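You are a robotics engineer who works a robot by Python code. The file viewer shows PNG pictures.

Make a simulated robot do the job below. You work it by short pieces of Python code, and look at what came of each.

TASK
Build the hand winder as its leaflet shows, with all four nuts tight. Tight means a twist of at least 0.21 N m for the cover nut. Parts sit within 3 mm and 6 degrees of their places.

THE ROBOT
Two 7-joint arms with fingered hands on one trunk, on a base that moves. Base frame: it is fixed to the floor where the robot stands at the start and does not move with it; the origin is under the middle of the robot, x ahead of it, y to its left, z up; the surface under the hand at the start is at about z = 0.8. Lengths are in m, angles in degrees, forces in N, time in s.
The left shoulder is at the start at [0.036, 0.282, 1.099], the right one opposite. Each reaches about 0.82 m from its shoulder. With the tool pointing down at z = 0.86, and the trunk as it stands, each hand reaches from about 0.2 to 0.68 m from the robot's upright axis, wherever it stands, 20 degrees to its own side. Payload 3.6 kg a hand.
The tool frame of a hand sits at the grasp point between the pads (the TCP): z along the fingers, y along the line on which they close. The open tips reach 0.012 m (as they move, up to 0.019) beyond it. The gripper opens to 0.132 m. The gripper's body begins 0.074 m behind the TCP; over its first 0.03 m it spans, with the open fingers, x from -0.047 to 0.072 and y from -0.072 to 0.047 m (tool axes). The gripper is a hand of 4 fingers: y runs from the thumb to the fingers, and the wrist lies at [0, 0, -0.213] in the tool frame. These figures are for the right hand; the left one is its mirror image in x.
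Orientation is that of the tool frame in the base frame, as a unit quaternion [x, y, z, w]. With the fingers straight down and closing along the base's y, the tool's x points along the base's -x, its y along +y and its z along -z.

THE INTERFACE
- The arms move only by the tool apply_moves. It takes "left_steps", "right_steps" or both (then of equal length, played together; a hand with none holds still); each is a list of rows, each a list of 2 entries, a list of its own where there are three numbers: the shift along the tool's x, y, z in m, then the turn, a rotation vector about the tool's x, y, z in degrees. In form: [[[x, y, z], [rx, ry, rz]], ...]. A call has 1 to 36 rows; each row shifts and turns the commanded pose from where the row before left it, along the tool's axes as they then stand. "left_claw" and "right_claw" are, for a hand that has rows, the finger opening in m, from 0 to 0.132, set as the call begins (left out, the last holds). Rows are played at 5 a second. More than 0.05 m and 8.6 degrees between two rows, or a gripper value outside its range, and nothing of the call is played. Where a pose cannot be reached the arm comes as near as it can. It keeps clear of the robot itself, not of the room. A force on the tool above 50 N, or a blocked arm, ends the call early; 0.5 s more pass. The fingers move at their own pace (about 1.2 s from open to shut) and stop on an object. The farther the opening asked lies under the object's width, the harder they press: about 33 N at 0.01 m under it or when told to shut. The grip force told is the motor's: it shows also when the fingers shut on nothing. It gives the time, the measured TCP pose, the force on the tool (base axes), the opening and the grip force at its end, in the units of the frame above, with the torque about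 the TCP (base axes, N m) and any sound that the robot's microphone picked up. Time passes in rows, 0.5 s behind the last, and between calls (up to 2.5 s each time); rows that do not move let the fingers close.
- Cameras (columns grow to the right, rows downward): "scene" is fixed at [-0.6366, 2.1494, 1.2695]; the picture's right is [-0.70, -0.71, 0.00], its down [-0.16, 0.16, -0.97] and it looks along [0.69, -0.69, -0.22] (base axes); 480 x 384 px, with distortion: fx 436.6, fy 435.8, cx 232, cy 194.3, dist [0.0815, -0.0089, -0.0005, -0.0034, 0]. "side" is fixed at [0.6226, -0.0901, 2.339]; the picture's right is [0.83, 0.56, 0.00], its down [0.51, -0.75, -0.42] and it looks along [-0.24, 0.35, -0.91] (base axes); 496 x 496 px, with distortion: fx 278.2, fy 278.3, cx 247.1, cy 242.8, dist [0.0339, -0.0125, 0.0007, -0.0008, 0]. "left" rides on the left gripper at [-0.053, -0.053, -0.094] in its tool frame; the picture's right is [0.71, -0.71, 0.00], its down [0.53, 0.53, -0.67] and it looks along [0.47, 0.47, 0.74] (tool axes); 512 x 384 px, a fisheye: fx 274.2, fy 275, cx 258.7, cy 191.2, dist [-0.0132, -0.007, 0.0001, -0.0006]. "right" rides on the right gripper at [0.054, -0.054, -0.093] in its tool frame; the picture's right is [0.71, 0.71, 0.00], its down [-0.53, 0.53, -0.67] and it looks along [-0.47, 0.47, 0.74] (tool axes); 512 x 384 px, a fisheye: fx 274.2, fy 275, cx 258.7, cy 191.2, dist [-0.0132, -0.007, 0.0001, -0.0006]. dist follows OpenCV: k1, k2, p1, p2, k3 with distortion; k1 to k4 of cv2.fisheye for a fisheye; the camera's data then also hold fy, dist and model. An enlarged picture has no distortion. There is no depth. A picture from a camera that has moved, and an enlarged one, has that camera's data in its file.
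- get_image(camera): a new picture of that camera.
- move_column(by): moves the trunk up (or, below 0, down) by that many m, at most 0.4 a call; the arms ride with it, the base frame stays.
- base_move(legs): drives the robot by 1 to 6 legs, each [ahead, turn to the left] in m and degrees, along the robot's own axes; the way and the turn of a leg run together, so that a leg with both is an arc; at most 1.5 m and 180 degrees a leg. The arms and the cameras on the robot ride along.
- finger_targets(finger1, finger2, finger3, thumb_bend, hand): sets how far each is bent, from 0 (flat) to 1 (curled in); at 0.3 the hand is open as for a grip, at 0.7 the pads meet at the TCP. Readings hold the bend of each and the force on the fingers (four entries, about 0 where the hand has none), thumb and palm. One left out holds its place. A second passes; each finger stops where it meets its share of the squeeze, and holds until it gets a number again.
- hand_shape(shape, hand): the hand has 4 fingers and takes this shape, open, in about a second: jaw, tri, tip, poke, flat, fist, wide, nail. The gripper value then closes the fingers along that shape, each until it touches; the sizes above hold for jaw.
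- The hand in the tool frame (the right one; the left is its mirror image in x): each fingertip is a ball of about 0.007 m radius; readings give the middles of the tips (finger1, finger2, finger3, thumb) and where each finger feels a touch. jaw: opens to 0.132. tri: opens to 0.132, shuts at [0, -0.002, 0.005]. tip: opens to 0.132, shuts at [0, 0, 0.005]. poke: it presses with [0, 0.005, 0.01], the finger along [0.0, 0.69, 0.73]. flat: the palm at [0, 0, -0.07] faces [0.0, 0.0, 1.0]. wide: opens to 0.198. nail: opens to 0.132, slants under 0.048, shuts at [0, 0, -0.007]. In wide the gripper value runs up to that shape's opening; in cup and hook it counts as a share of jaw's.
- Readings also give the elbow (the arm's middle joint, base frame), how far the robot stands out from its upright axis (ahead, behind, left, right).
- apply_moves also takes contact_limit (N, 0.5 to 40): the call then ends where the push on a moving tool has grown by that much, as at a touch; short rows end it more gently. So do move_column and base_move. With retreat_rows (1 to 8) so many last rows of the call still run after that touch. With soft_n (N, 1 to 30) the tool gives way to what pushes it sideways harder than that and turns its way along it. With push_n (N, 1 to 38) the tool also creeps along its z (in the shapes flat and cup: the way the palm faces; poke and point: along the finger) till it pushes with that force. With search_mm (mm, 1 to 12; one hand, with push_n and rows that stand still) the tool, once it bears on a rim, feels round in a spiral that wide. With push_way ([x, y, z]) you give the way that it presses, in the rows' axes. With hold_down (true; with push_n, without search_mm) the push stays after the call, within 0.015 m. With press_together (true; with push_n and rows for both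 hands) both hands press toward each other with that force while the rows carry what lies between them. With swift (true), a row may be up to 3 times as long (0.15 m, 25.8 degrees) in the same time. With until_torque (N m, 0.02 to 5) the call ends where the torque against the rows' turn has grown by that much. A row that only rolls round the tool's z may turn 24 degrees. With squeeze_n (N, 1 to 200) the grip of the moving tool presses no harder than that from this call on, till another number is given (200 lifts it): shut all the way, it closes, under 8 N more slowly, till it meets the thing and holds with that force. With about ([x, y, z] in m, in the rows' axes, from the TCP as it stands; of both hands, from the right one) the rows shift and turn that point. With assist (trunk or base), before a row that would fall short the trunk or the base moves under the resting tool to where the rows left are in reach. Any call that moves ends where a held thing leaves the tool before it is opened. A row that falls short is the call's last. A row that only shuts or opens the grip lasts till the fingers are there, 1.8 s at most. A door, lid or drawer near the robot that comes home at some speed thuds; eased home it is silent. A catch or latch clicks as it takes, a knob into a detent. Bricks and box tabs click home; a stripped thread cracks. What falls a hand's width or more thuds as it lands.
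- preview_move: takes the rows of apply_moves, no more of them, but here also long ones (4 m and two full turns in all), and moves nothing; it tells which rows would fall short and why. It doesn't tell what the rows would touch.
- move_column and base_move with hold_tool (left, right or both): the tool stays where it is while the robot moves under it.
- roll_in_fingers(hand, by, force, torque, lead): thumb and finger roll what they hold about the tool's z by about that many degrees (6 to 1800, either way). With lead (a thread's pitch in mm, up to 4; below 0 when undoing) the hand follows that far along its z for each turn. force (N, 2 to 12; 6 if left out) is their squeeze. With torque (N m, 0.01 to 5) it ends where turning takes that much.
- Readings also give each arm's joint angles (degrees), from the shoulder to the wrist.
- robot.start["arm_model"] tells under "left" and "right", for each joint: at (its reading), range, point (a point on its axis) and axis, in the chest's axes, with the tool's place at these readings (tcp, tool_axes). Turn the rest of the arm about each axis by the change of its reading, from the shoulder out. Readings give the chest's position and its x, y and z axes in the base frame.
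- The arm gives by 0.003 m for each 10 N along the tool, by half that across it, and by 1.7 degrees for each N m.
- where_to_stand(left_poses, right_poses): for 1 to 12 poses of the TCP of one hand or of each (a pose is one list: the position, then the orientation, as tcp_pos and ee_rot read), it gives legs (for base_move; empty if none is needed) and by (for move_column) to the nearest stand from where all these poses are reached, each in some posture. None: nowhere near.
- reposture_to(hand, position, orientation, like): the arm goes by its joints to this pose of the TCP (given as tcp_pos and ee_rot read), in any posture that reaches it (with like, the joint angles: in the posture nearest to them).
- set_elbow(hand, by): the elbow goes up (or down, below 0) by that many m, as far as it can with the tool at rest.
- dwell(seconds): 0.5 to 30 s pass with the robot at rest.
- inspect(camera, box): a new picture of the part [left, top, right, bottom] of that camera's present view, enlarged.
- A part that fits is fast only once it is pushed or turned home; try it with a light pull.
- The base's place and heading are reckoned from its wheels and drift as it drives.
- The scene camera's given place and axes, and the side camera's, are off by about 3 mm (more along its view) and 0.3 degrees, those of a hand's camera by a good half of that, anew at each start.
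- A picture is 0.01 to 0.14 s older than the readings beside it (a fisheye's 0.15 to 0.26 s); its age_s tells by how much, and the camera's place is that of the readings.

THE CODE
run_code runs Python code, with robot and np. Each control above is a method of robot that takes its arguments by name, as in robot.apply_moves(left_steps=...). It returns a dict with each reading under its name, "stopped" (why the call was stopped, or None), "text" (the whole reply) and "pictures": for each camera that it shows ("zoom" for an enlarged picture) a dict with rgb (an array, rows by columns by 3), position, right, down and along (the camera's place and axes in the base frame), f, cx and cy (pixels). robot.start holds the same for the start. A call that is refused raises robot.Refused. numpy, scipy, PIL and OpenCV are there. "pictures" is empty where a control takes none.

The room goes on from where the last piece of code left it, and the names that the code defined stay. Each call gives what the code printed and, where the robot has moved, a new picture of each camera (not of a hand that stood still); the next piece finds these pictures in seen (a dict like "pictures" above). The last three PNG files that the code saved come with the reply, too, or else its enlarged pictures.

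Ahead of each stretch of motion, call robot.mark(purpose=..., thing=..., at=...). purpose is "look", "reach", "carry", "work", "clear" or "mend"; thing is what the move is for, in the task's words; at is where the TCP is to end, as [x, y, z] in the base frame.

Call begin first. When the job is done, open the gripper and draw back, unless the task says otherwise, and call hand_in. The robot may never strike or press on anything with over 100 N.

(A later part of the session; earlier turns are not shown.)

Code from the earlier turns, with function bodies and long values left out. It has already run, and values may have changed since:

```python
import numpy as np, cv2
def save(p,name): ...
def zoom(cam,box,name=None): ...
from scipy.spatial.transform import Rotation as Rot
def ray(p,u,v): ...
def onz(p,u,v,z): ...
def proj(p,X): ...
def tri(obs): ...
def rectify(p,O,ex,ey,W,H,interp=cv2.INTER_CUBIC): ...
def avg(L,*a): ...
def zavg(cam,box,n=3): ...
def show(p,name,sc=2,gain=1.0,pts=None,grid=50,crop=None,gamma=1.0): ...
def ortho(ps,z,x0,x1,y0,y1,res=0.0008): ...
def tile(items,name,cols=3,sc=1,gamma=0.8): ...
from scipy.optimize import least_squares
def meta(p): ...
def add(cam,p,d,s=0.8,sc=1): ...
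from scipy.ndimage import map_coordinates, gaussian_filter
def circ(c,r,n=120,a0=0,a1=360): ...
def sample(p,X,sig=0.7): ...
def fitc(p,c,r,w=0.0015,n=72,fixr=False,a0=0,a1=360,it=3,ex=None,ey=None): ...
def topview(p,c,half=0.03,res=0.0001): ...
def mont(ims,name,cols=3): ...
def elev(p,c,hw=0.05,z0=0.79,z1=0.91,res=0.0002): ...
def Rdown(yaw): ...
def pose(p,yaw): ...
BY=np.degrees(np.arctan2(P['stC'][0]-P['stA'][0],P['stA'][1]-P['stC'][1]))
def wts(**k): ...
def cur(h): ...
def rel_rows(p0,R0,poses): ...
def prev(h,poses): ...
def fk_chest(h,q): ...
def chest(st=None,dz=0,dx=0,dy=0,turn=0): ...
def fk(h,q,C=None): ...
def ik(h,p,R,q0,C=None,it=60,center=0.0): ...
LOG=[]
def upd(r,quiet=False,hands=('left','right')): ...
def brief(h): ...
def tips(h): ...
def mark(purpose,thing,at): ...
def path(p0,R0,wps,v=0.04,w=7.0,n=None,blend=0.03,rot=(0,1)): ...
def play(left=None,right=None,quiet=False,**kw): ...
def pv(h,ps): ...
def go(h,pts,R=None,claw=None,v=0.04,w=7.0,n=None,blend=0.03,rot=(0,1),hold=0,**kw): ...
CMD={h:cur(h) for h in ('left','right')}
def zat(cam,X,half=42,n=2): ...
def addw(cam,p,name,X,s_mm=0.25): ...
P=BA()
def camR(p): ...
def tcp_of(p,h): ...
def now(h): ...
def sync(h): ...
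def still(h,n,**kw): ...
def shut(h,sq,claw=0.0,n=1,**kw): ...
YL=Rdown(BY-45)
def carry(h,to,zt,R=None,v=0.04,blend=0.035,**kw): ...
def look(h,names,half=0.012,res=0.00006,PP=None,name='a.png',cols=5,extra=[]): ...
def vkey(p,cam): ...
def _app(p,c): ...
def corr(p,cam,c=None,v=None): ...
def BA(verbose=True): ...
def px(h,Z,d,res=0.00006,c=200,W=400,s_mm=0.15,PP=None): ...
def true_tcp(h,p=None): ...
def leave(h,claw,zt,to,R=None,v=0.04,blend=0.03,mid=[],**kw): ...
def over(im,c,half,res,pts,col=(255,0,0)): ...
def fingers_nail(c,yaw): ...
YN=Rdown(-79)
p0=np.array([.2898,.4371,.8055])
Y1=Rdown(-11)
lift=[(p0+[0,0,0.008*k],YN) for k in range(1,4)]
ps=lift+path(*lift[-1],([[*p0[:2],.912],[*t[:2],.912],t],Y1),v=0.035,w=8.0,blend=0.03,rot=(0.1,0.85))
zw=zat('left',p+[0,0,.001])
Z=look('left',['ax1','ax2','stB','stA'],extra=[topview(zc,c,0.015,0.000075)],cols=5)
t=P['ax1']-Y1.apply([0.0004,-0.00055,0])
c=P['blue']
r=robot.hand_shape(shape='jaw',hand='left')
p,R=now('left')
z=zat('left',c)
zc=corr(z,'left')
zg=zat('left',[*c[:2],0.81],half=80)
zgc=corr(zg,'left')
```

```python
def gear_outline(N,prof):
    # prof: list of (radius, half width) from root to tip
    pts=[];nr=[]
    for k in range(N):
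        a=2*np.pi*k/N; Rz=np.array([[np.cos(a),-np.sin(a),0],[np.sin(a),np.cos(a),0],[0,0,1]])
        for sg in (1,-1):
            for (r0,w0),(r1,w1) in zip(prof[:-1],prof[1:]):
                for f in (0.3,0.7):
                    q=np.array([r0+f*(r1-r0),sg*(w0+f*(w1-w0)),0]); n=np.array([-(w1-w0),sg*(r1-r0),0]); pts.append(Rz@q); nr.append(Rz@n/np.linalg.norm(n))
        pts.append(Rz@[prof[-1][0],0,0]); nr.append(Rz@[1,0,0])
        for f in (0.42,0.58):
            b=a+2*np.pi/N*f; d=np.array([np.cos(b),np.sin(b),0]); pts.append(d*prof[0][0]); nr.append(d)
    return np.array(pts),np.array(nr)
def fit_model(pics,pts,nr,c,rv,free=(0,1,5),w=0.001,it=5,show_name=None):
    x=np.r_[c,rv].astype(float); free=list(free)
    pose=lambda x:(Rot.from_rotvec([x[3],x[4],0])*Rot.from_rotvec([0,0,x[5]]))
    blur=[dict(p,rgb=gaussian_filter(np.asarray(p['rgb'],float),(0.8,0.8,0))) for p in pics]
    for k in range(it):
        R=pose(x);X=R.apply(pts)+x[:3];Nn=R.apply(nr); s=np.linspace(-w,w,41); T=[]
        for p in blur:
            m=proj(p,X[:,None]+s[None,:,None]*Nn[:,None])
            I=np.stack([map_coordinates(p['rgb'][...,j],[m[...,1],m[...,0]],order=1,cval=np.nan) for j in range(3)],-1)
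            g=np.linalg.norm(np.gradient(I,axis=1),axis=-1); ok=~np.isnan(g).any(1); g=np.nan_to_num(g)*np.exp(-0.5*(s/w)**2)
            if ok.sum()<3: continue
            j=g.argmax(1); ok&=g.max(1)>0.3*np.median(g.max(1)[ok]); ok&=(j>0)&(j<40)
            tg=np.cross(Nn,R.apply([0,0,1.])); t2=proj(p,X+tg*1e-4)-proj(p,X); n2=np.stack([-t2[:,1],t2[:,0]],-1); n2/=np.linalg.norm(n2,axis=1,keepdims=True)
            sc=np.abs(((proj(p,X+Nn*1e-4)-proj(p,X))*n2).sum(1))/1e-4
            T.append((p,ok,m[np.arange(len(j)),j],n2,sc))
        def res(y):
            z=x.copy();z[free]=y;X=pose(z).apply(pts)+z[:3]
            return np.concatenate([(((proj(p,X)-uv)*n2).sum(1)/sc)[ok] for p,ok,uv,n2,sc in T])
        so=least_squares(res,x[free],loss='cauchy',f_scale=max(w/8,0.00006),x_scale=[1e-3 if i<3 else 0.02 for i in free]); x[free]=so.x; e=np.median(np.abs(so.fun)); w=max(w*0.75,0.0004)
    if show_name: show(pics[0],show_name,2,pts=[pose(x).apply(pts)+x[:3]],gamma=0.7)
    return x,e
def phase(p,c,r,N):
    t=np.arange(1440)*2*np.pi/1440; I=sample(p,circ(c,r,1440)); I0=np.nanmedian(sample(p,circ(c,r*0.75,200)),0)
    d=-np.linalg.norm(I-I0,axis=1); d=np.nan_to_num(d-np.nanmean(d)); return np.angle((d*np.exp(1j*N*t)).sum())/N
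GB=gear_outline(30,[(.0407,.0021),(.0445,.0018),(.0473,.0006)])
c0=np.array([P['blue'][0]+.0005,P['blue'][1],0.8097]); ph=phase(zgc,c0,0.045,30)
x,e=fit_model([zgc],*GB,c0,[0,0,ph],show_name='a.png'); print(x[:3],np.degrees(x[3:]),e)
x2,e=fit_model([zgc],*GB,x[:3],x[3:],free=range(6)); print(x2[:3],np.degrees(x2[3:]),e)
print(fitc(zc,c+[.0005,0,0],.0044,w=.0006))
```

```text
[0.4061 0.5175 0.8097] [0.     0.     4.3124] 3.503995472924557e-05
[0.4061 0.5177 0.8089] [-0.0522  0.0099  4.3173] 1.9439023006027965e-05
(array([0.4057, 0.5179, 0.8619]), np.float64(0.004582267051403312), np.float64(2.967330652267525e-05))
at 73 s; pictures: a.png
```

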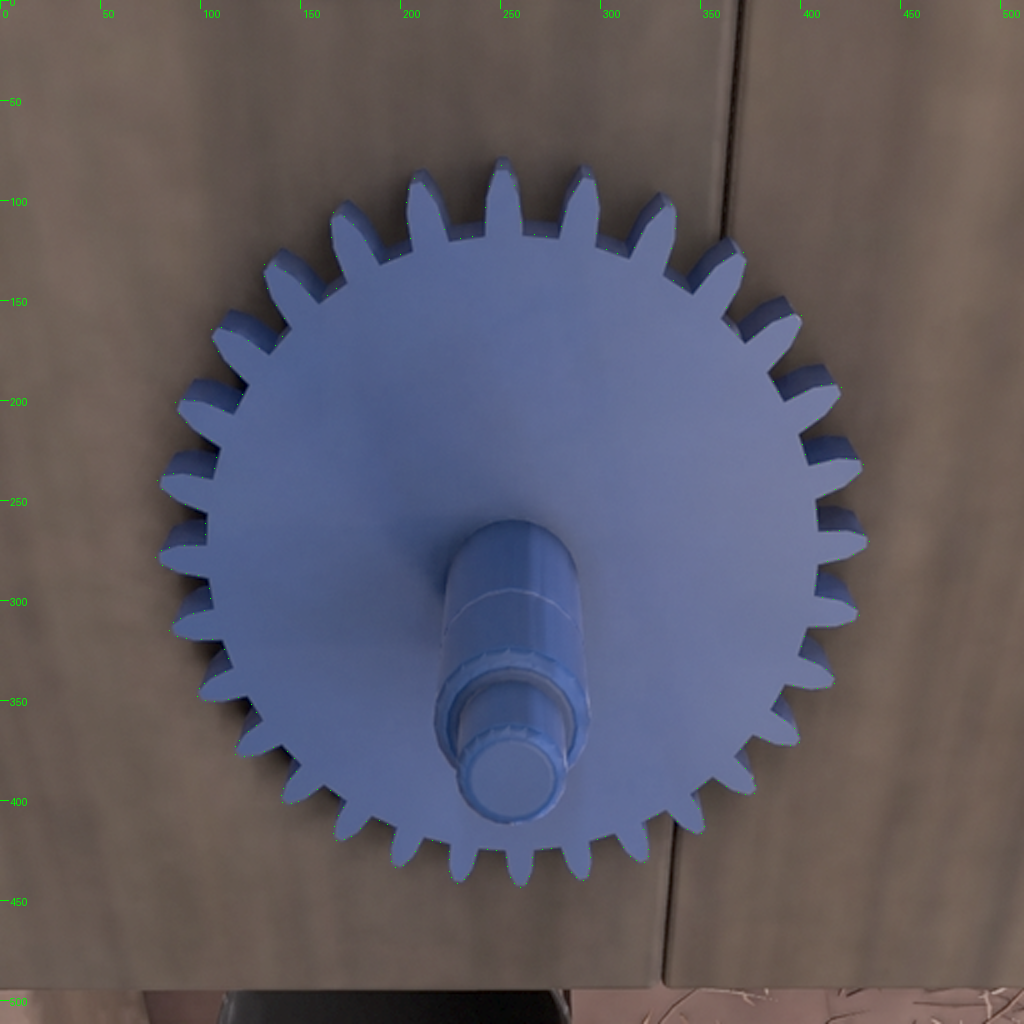

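```python
CMD['left']=(p,Rot.from_rotvec([-0.28,0.12,0.0],degrees=True)*YL)
g=np.array([.4061,.5178,.841])
go('left',[g],YL,claw=0.034,n=6,quiet=True)
r=shut('left',20)
p,R=now('left'); print(p)
zg=zat('left',[*g[:2],0.81],half=100); zgc=corr(zg,'left')
x2,e=fit_model([zgc],*GB,x2[:3],x2[3:],free=(0,1,5),w=0.002);x2,e=fit_model([zgc],*GB,x2[:3],x2[3:],free=range(6),w=0.0007,show_name='a.png'); print(x2[:3],np.degrees(x2[3:]),e)
```

```text
t 76.1 stopped None ['left_mean force: [-0.03, -0.02, 0.26]', 'left_touch: [[-0.0093, -0.0001, 0.0052], [-0.0005, 0.0076, 0.0053], [0.0086, -0.0005, 0.0054], [0.0001, -0.0105, 0.0045]]', 'right_mean force: [-0.07, 0.03, 0.19]', "left joints allow a turn about the tool's z of: [60.0, -280.0]"]
  left [0.4063 0.5178 0.8409] err [ 0.2  0.  -0.1] [-0.14 -0.07 -0.04] F [-0.4, 0.1, -0.1] M [0.06, -0.01, -0.02] w 0.0141 grip 19.9 [20.0, 17.9, 19.0, 0.0, 18.0, 0.0] q [  36   81  -55   91  -96   68 -108]
  tips [[-11.7, -0.1, 5.2], [-0.1, 12.1, 4.3], [12.6, 0.1, 5.4], [-0.2, -12.7, 3.5]]
[0.4062 0.5179 0.8399]
[0.4057 0.5174 0.8088] [-0.2242  0.1314  7.0477] 2.05711063395585e-05
at 76 s; pictures: scene, left, side, a.png
```

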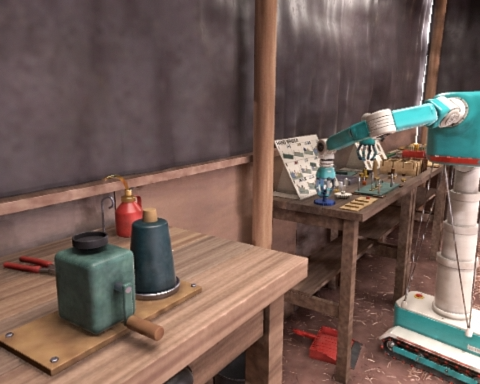

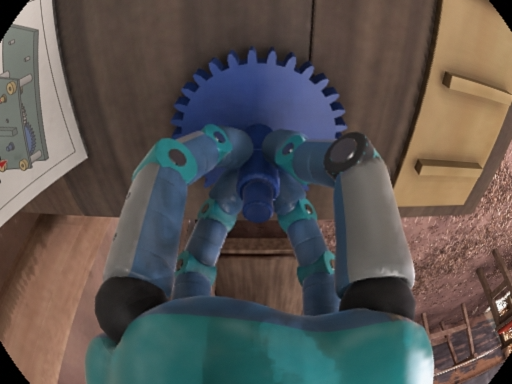

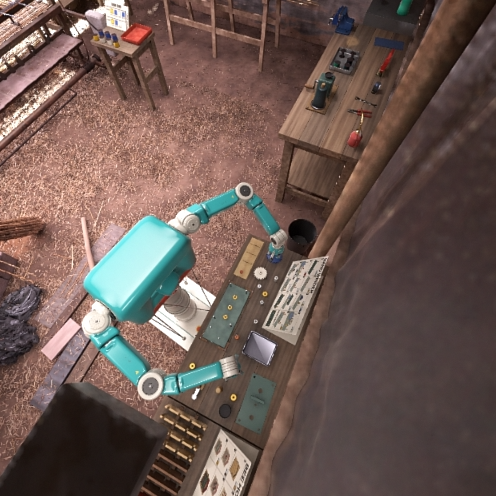

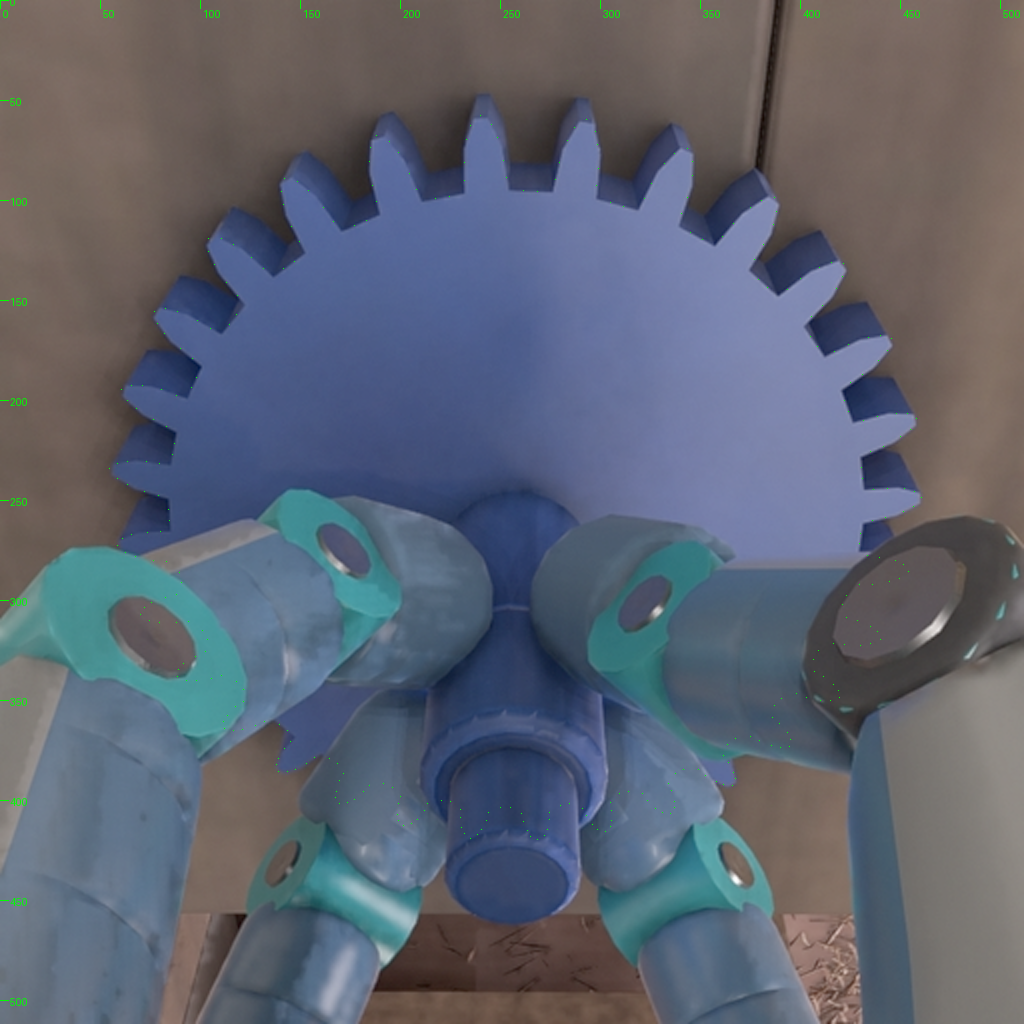

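```python
gb_tool=(R.inv().apply(x2[:3]-p),x2[5])
t=np.array([*P['ax1'][:2],0.894])
mark('carry','blue gear',[*t[:2],0.858])
p0=CMD['left'][0]
ps=path(*CMD['left'],([[*p0[:2],.938],[*t[:2],.938],t],YL),blend=0.03); pv('left',ps)
r=play(left=ps)
p,R=now('left'); print(p,(p-CMD['left'][0])*1000,(R*CMD['left'][1].inv()).as_rotvec(degrees=True))
c=p+R.apply(gb_tool[0])
zg=zat('left',c,half=100); zgc=corr(zg,'left')
x2,e=fit_model([zgc],*GB,c,[0,0,gb_tool[1]],free=(0,1,5),w=0.0015);x2,e=fit_model([zgc],*GB,x2[:3],x2[3:],free=range(6),w=0.0007,show_name='b.png'); print(x2[:3],np.degrees(x2[3:]),e,R.inv().apply(x2[:3]-p)*1000)
Z=look('left',['ax2','ax3','stB','stA','sp3','sp4'],cols=3)
```

```text
every row is in reach
t 79.8 stopped None ['left_touch: [[-0.0088, 0.0002, 0.0055], [-0.0002, 0.0072, 0.0053], [0.0092, 0.0003, 0.0054], [0.0003, -0.0088, 0.0042]]', "left joints allow a turn about the tool's z of: [130.0, -230.0]"]
  left [0.3556 0.1812 0.8938] err [-0.6 -0.9 -0.2] [-0.14 -0.07 -0.04] F [-0.4, -0.1, -1.9] M [-0.02, 0.03, 0.0] w 0.014 grip 20.5 [19.5, 18.0, 18.6, 0.0, 17.1, 0.0] q [  55   49  -63  121 -111   93  -47]
[0.3565 0.1805 0.892 ] [ 0.2962 -1.5386 -1.9897] [ 0.0078  0.0008 -0.0076]
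[0.3558 0.18   0.8607] [-0.0931  0.9533  8.7046] 2.537745143531187e-05 [ 0.2303 -0.7833 31.3106]
at 80 s; pictures: scene, left, side, b.png, a.png
```

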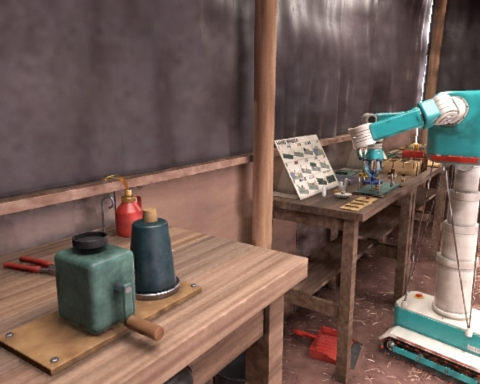

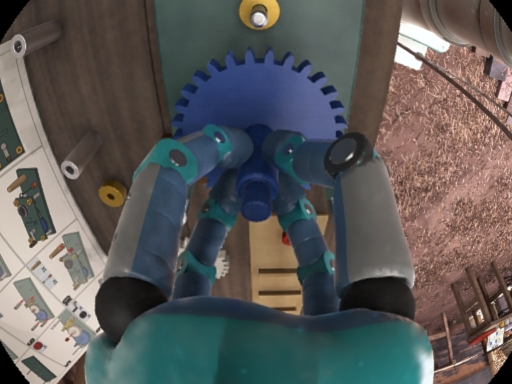

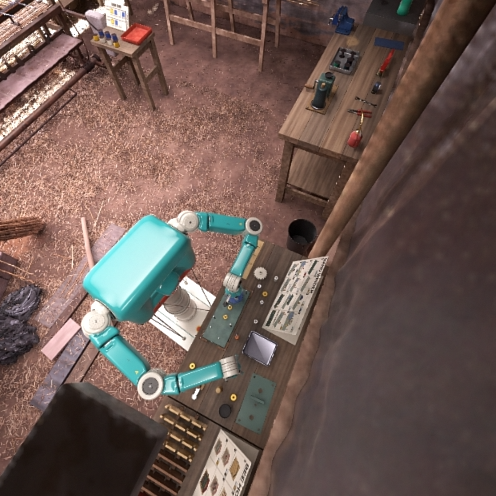

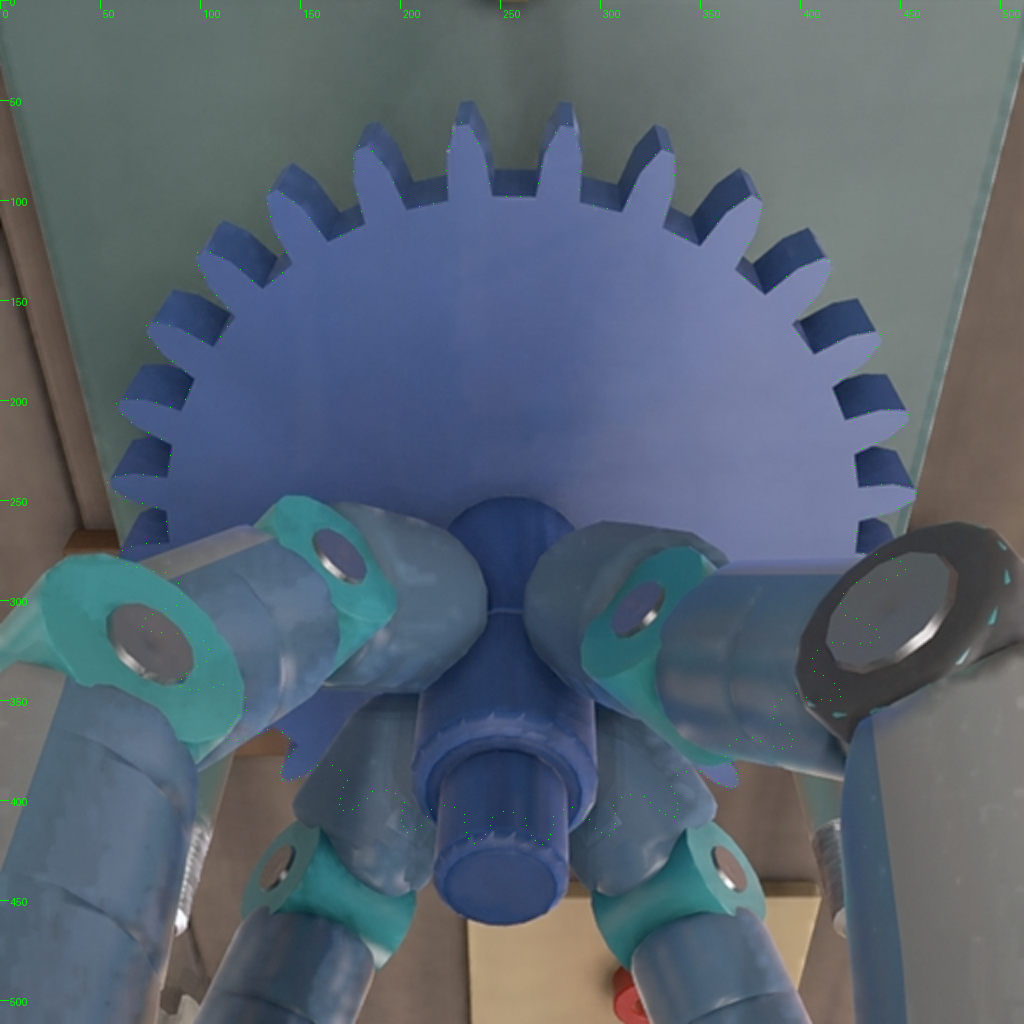

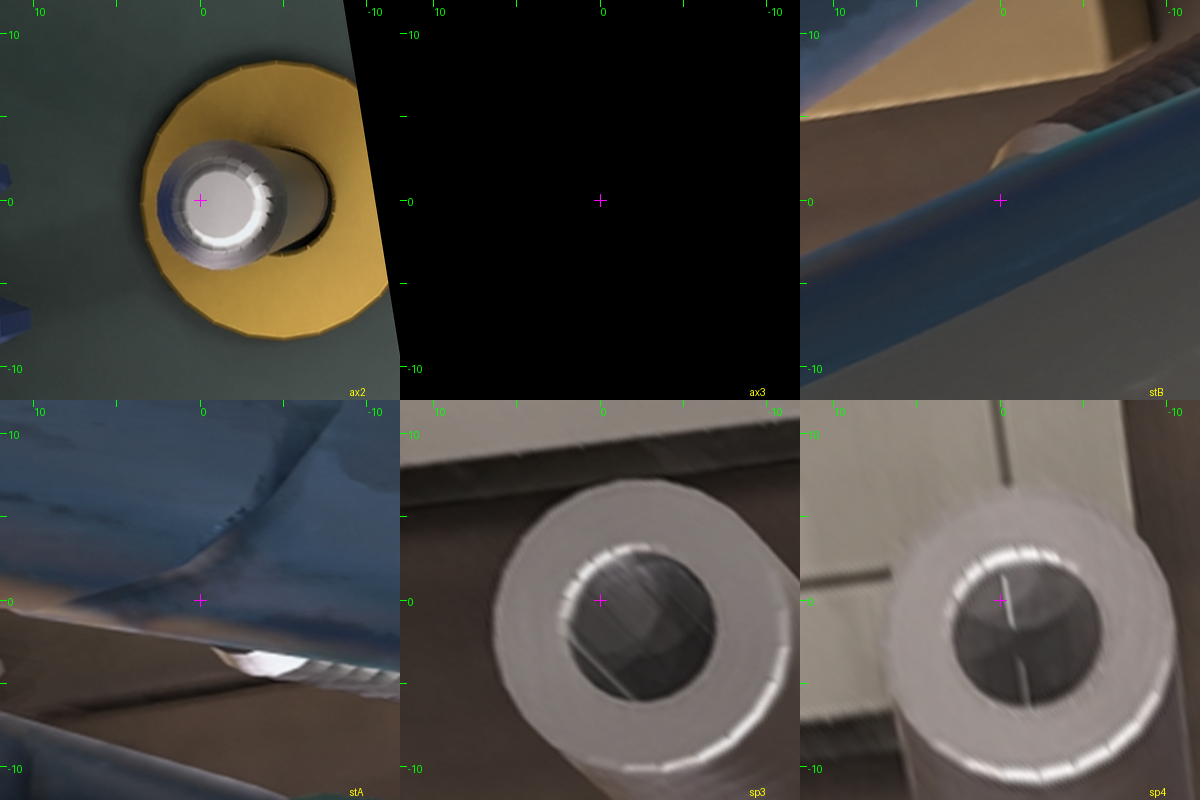

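```python
px('left',Z,dict(ax2=(221,204)));px('left',Z,dict(sp3=(641,623),sp4=(1027,628)),s_mm=0.25)
BA(False)
p,R=true_tcp('left'); zgc=corr(zg,'left')
x2,e=fit_model([zgc],*GB,x2[:3]+p-now('left')[0],x2[3:],free=range(6),w=0.0007); print(p,x2[:3],np.degrees(x2[3:]),e)
def aim(h,p,mouth,tilt,target,Rc):
    """pose of the TCP that puts the held point mouth on target, with the tilt (rotvec) taken out"""
    D=Rot.from_rotvec(-np.array(tilt)); return np.array(target)-D.apply(np.array(mouth)-p), D*Rc
tilt=[x2[3],x2[4],0]; mouth=x2[:3]+Rot.from_rotvec(tilt).apply([0,0,-.010]); print('mouth',mouth,(P['ax1']-mouth)*1000)
t,Rt=aim('left',p,mouth,tilt,P['ax1']+[0,0,0.002],YL); print(t)
CMD['left']=(p,YL)
ps=[(t,Rt)]+[(t-[0,0,d],Rt) for d in np.linspace(0,0.033,8)[1:]]
r=play(left=ps,contact_limit=4)
```

```text
[0.3567 0.1815 0.8929] [0.3559 0.1812 0.8616] [-0.0273  0.9658  8.7728] 2.350355201045471e-05
mouth [0.3557 0.1812 0.8516] [ 0.2767  0.8641 -6.0078]
[0.3563 0.1824 0.8889]
t 82.2 stopped stopped in row 8 (left hand): the force on the tool changed by as much as was asked; the commanded pose now lies on the row's line, as far along as the tool got ['left_touch: [[-0.0086, -0.0003, 0.006], [0.0006, 0.0077, 0.0055], [0.0086, 0.0002, 0.0053], [0.0005, -0.0089, 0.0041]]', "left joints allow a turn about the tool's z of: [130.0, -240.0]", "stopped in row 8 (left hand): the force on the tool changed by as much as was asked; the commanded pose now lies on the row's line, as far along as the tool got"]
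  left [0.3553 0.1824 0.8586] err [0. 0. 0.] [ 0.24 -0.08 -0.04] F [0.9, -0.9, 0.1] M [0.0, -0.01, -0.02] w 0.0139 grip 20.1 [20.0, 18.3, 19.4, 0.0, 17.4, 0.0] q [  52   48  -66  119 -116   90  -48]
at 82 s; pictures: scene, left, side
```

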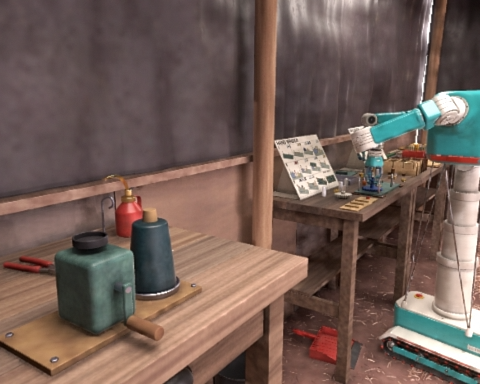

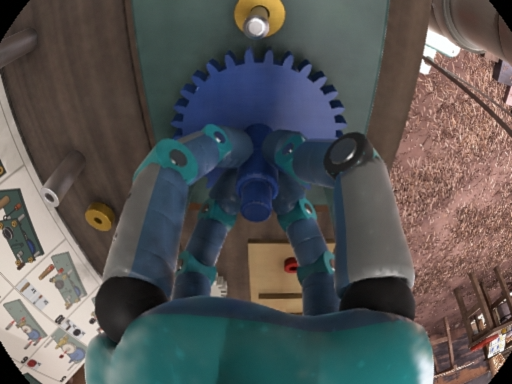

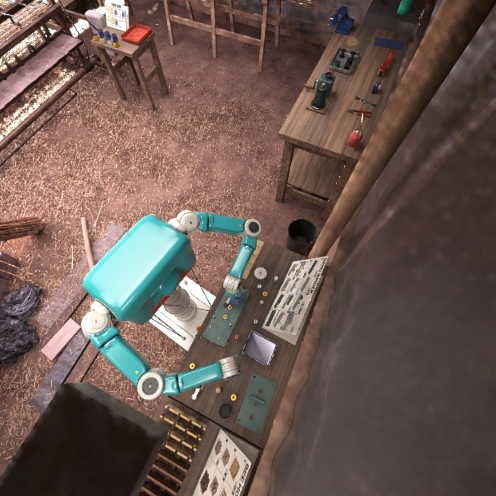

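```python
pr_,Rr=true_tcp('right'); print(pr_,P['brass'])
zb=zat('right',[*P['brass'][:2],0.8203],half=45); zbc=corr(zb,'right')
GR=gear_outline(12,[(.0137,.0016),(.0175,.0017),(.0203,.0005)])
c0=np.array([*P['brass'][:2],0.8203]); ph=phase(zbc,c0,0.018,12)
xb,e=fit_model([zbc],*GR,c0,[0,0,ph],show_name='b.png'); print(xb[:3],np.degrees(xb[3:]),e)
YR=Rdown(BY)
CMD['right']=(pr_,Rot.from_rotvec([0.04,-0.12,-0.05],degrees=True)*YR)
CMD['left']=(np.array([.3560,.1823,.8586]),CMD['left'][1])
mark('clear','blue gear',[*CMD['left'][0][:2],0.915])
r=still('left',1,left_claw=0.032,quiet=True)
p0=CMD['left'][0]; c=P['white']
pl=path(*CMD['left'],([[*p0[:2],.915],[*c[:2],.915],[*c[:2],.872]],YL),blend=0.025)
g=np.array([*xb[:2],0.841])
pr=path(*CMD['right'],([g],YR),n=len(pl))
mark('reach','brass pinion',g)
r=play(left=pl,right=pr,right_claw=0.032)
p,R=now('right'); print((p-g)*1000)
zb=zat('right',xb[:3],half=50); zbc=corr(zb,'right')
x,e=fit_model([zbc],*GR,xb[:3],xb[3:],w=0.002); print((x[:3]-p)*1000,np.degrees(x[3:]),e)
```

```text
[ 0.5523 -0.1132  0.9249] [ 0.5529 -0.114   0.8612]
[ 0.5524 -0.1145  0.8203] [ 0.      0.     10.1365] 0.0001275023501554768
t 85.8 stopped None ["left joints allow a turn about the tool's z of: [90.0, -270.0]", "right joints allow a turn about the tool's z of: [230.0, -120.0]"]
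  left [0.3955 0.3779 0.8719] err [-1.3  0.9 -0.1] [ 0.07 -0.14  0.11] F [1.1, -0.3, 1.0] M [0.0, -0.01, -0.01] w 0.0321 grip 0.0 [0.0, 0.0, 0.0, 0.0, 0.1, 0.1] q [  43   74  -57  111 -104   77  -80]
  right [ 0.5526 -0.114   0.8408] err [ 0.2  0.5 -0.2] [ 0.12 -0.11 -0.09] F [0.2, -0.3, -0.5] M [-0.02, 0.0, -0.01] w 0.0325 grip 0.1 [0.0, 0.0, 0.0, 0.1, 0.0, 0.1] q [ 70  21 -70  56  74 -80 -52]
[0.7111 0.9847 0.937 ]
[  0.198   -1.5187 -21.637 ] [ 0.      0.     10.6696] 0.00018938580888558165
at 86 s; pictures: scene, right, left, side, b.png
```

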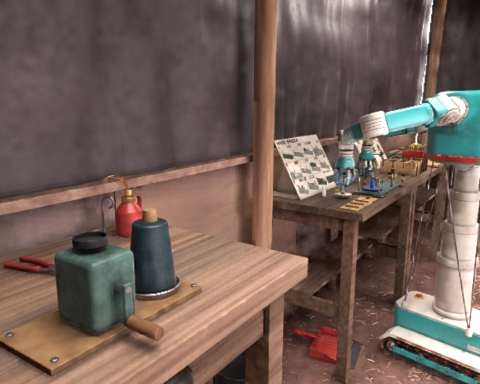

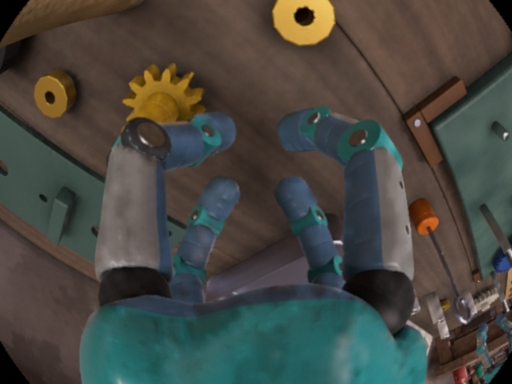

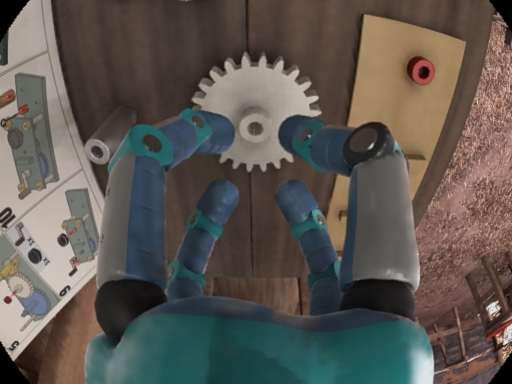

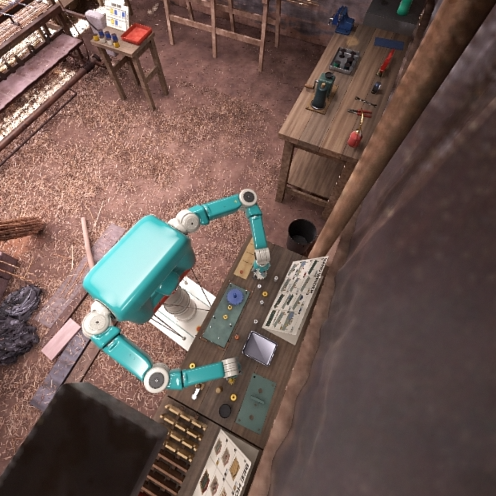

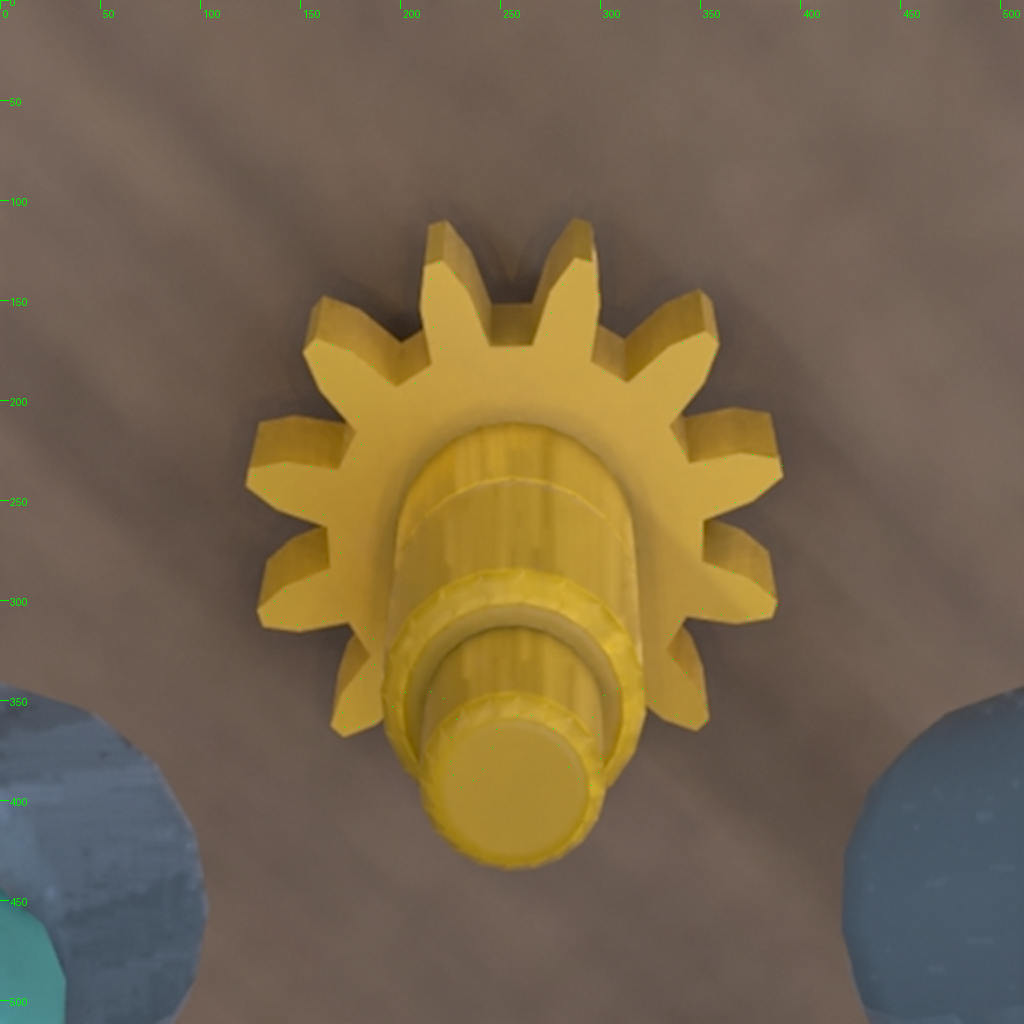

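```python
print(LOG[-1]['text'])
z=zavg('scene',[345,140,425,204]); zc=corr(z,'scene')
zs=zavg('side',[190,335,272,417])
zr=zavg('right',[100,40,240,180])
show(z,'a.png',2.5,gamma=0.8); show(zs,'b.png',2,gamma=0.8); show(zr,'c.png',2,gamma=0.8)
```

```text
clock: 85.8
left_tcp_pos: [0.3955, 0.3779, 0.8719]
left_ee_rot: [0.307, 0.952, 0.001, 0.001]
left_ft_force: [1.1, -0.3, 1.0]
left_moment: [0.0, -0.01, -0.01]
left_width: 0.0321
left_finger_force: 0.0
left_shape: jaw
left_bend: [0.6, 0.61, 0.6, 0.6]
left_finger forces: [0.0, 0.0, 0.0, 0.0, 0.1, 0.1]
left_fingertips: [[-0.0237, -0.0008, 0.0052], [0.0, 0.0223, 0.0044], [0.0231, -0.0002, 0.0042], [0.0001, -0.023, 0.0045]]
left_joint angles: [43.1, 74.3, -57.3, 110.8, -103.9, 77.0, -80.4]
left_elbow: [0.1776, 0.5577, 1.1557]
right_tcp_pos: [0.5526, -0.114, 0.8408]
right_ee_rot: [-0.079, 0.997, 0.001, 0.001]
right_ft_force: [0.2, -0.3, -0.5]
right_moment: [-0.02, 0.0, -0.01]
right_width: 0.0325
right_finger_force: 0.1
right_shape: jaw
right_bend: [0.61, 0.61, 0.61, 0.6]
right_finger forces: [0.0, 0.0, 0.0, 0.1, 0.0, 0.1]
right_fingertips: [[0.0219, 0.0005, 0.0056], [0.0, 0.022, 0.0052], [-0.0219, -0.0005, 0.0051], [-0.0003, -0.0228, 0.0051]]
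right_joint angles: [69.8, 21.0, -69.8, 55.5, 74.0, -79.8, -52.2]
right_elbow: [0.3369, -0.303, 1.1134]
left joints allow a turn about the tool's z of: [90.0, -270.0]
right joints allow a turn about the tool's z of: [230.0, -120.0]
trunk travel left (down, up): [-0.478, 0.197]
robot x, y, heading: [-0.0029, 0.0003, -0.0]
stands out: [0.61, 0.254, 0.623, 0.37]
chest position: [0.0036, -0.0005, 1.2019]
chest axes: [[0.9999, 0.0, -0.015], [0.0, 1.0, 0.0], [0.015, 0.0, 0.9999]]
at 86 s; pictures: a.png, b.png, c.png
```

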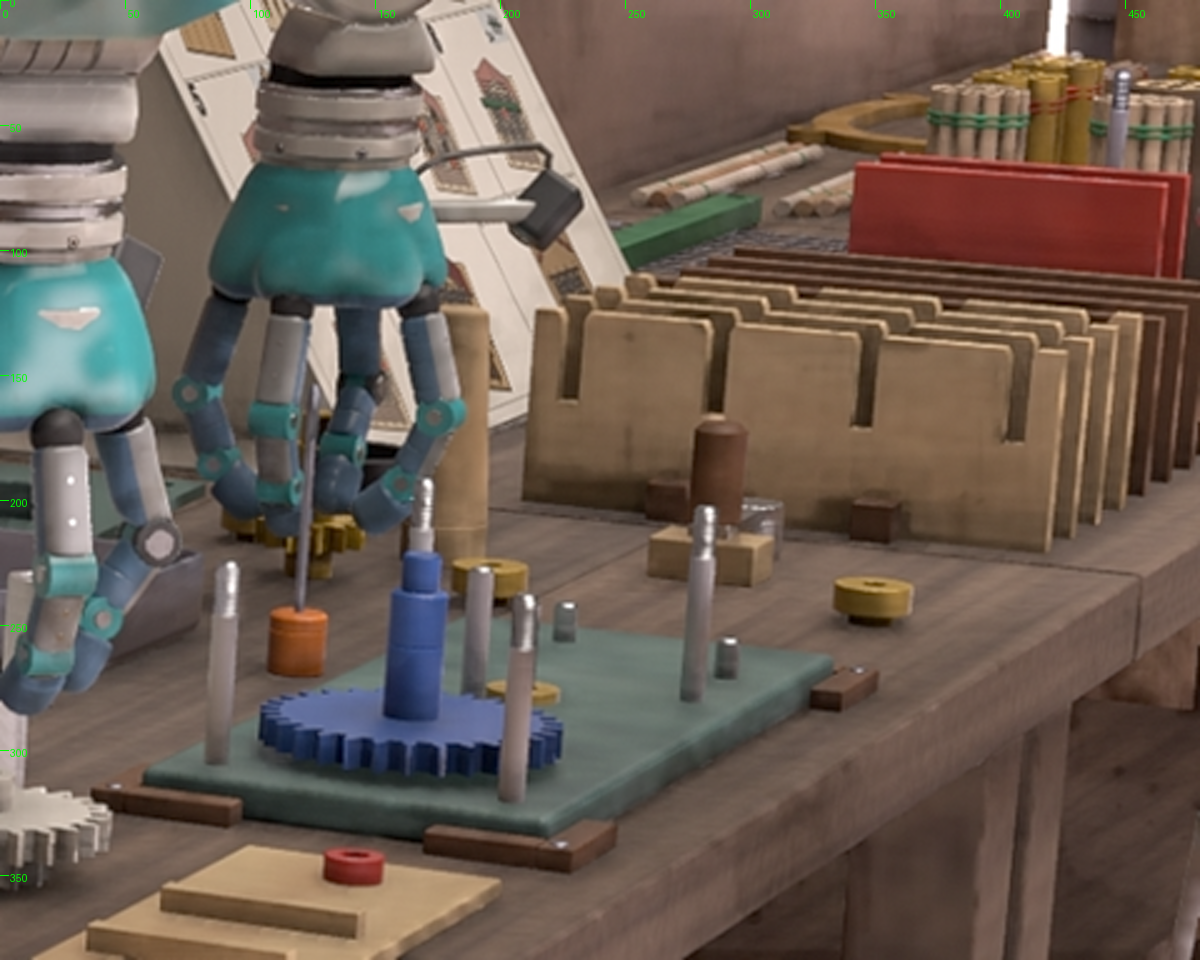

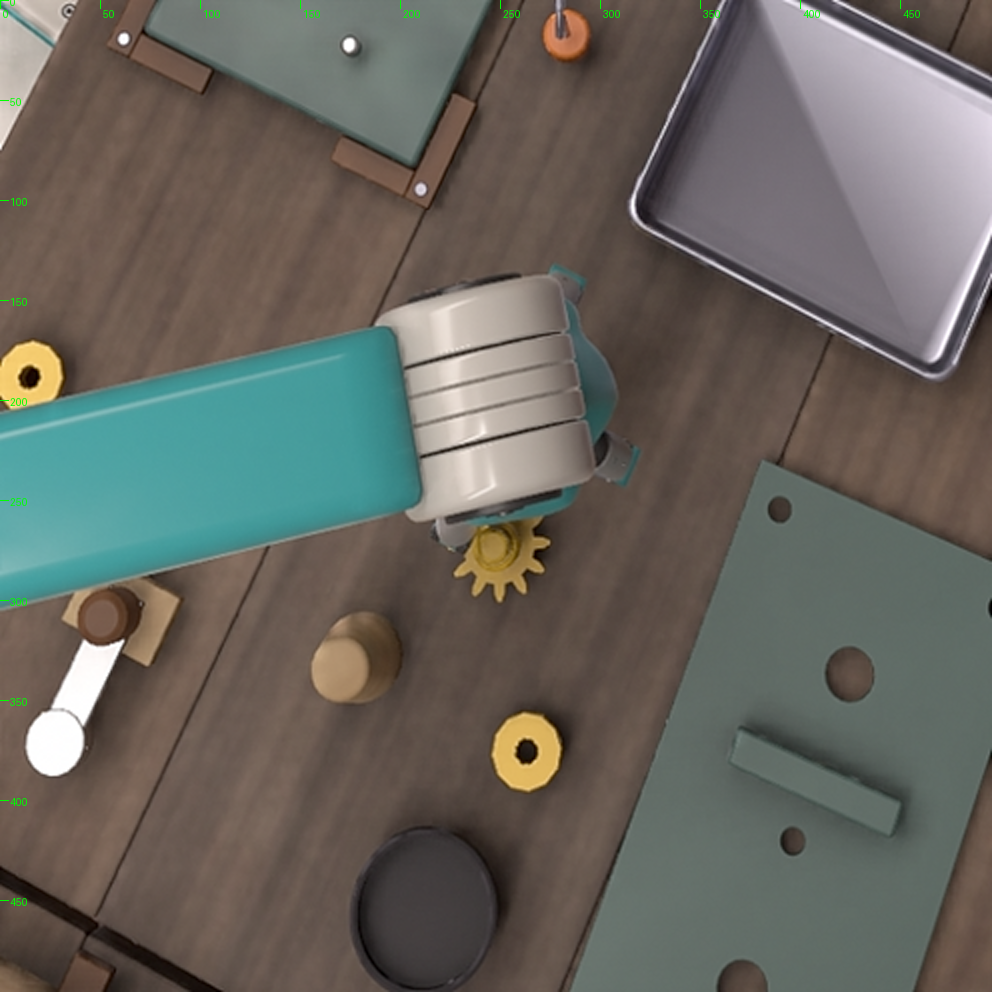

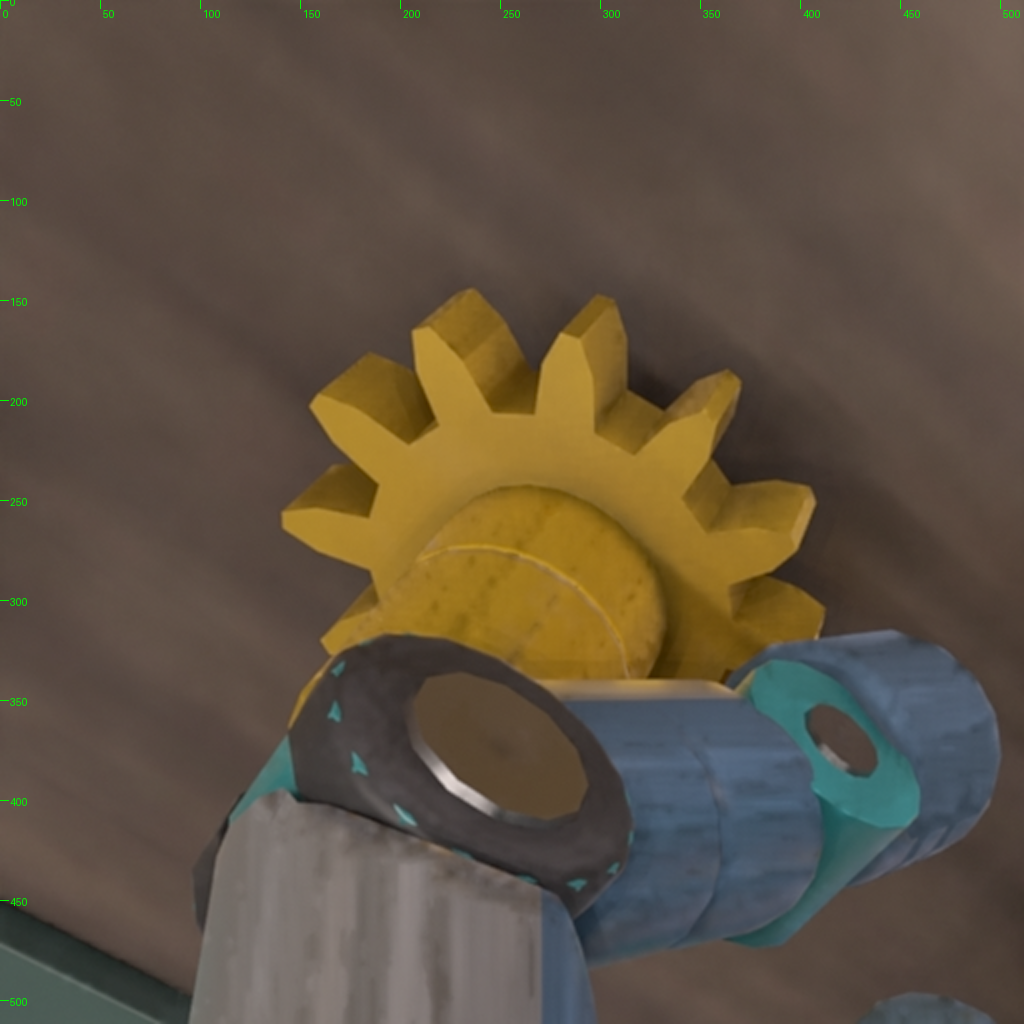

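```python
zrc=corr(zr,'right'); c0=onz(zrc,263,300,0.8203); ph=phase(zrc,c0,0.018,12); print(c0,np.degrees(ph))
GR=gear_outline(12,[(.0132,.0021),(.0175,.0018),(.0203,.0005)])
best=None
for a in np.radians(np.arange(0,30,5)):
    x,e=fit_model([zrc],*GR,c0,[0,0,a],w=0.002,it=6)
    if best is None or e<best[1]: best=(x,e)
xb,e=fit_model([zrc],*GR,best[0][:3],best[0][3:],w=0.0007,show_name='a.png'); print(xb[:3],np.degrees(xb[3:]),e)
zsc=corr(zs,'side'); print(onz(zsc,247,272.5,0.8612))
```

```text
[ 0.5786 -0.1601  0.8203] -14.177498031193222
[ 0.5765 -0.1594  0.8203] [0.     0.     6.2813] 0.00011652780079099943
[ 0.5752 -0.1596  0.8612]
at 86 s; pictures: a.png
```

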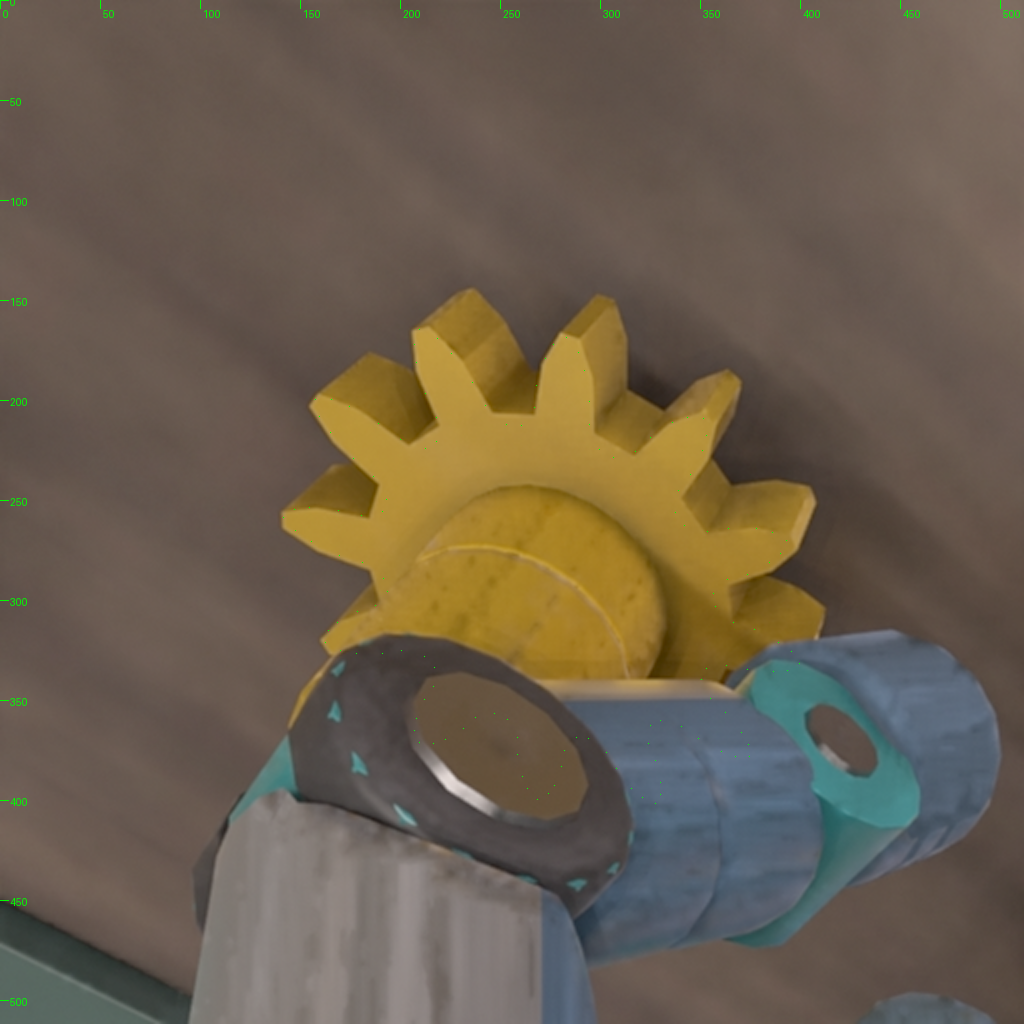

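```python
YR=Rdown(24); c=np.array([.5755,-.1597,.8612]); p0=CMD['right'][0]
mark('mend','brass pinion',[*c[:2],0.841])
go('right',[[*p0[:2],.888],[*c[:2],.888]],YR,blend=0.014,rot=(0.45,1),v=0.025)
p,R=now('right'); print((p-CMD['right'][0])*1000,(R*CMD['right'][1].inv()).as_rotvec(degrees=True))
zb=zat('right',[*c[:2],0.8203],half=50); zbc=corr(zb,'right')
def fit_gear(pic,G,N,c0,rp,w=0.002,name=None,free=(0,1,5)):
    best=None
    for a in np.arange(6)*2*np.pi/N/6:
        x,e=fit_model([pic],*G,c0,[0,0,a],w=w,it=5)
        if best is None or e<best[1]: best=(x,e)
    return fit_model([pic],*G,best[0][:3],best[0][3:],w=0.0007,show_name=name,free=free)
xb,e=fit_gear(zbc,GR,12,np.array([*c[:2],0.8203]),0.018,name='a.png'); print(xb[:3],np.degrees(xb[3:]),e,(xb[:3]-p)*1000)
x,e=fit_model([zbc],*GR,xb[:3],xb[3:],w=0.0007,free=range(6)); print(x[:3],np.degrees(x[3:]),e)
mont([topview(zbc,xb[:3],0.025,0.00006),topview(zbc,[*xb[:2],.8612],0.015,0.00005)],'b.png',2)
```

```text
t 87.4 stopped None ["right joints allow a turn about the tool's z of: [250.0, -100.0]"]
  right [ 0.5775 -0.1606  0.8884] err [ 2.  -0.9  0.4] [ 0.36 -0.04 -0.1 ] F [0.4, -0.4, -0.5] M [0.01, 0.02, 0.01] w 0.0325 grip 0.1 [0.0, 0.1, 0.0, 0.0, 0.1, 0.1] q [ 73  27 -67  56  77 -84 -73]
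[0.992  1.6796 0.2102] [ 0.3529  0.0635 -0.182 ]
[ 0.5767 -0.1596  0.8203] [0.    0.    6.822] 0.00012063999881732332 [  0.1857  -1.6175 -67.9102]
[ 0.576  -0.1615  0.825 ] [-0.0038 -0.0002  6.716 ] 2.1831927636449336e-05
at 87 s; pictures: scene, right, side, a.png, b.png
```

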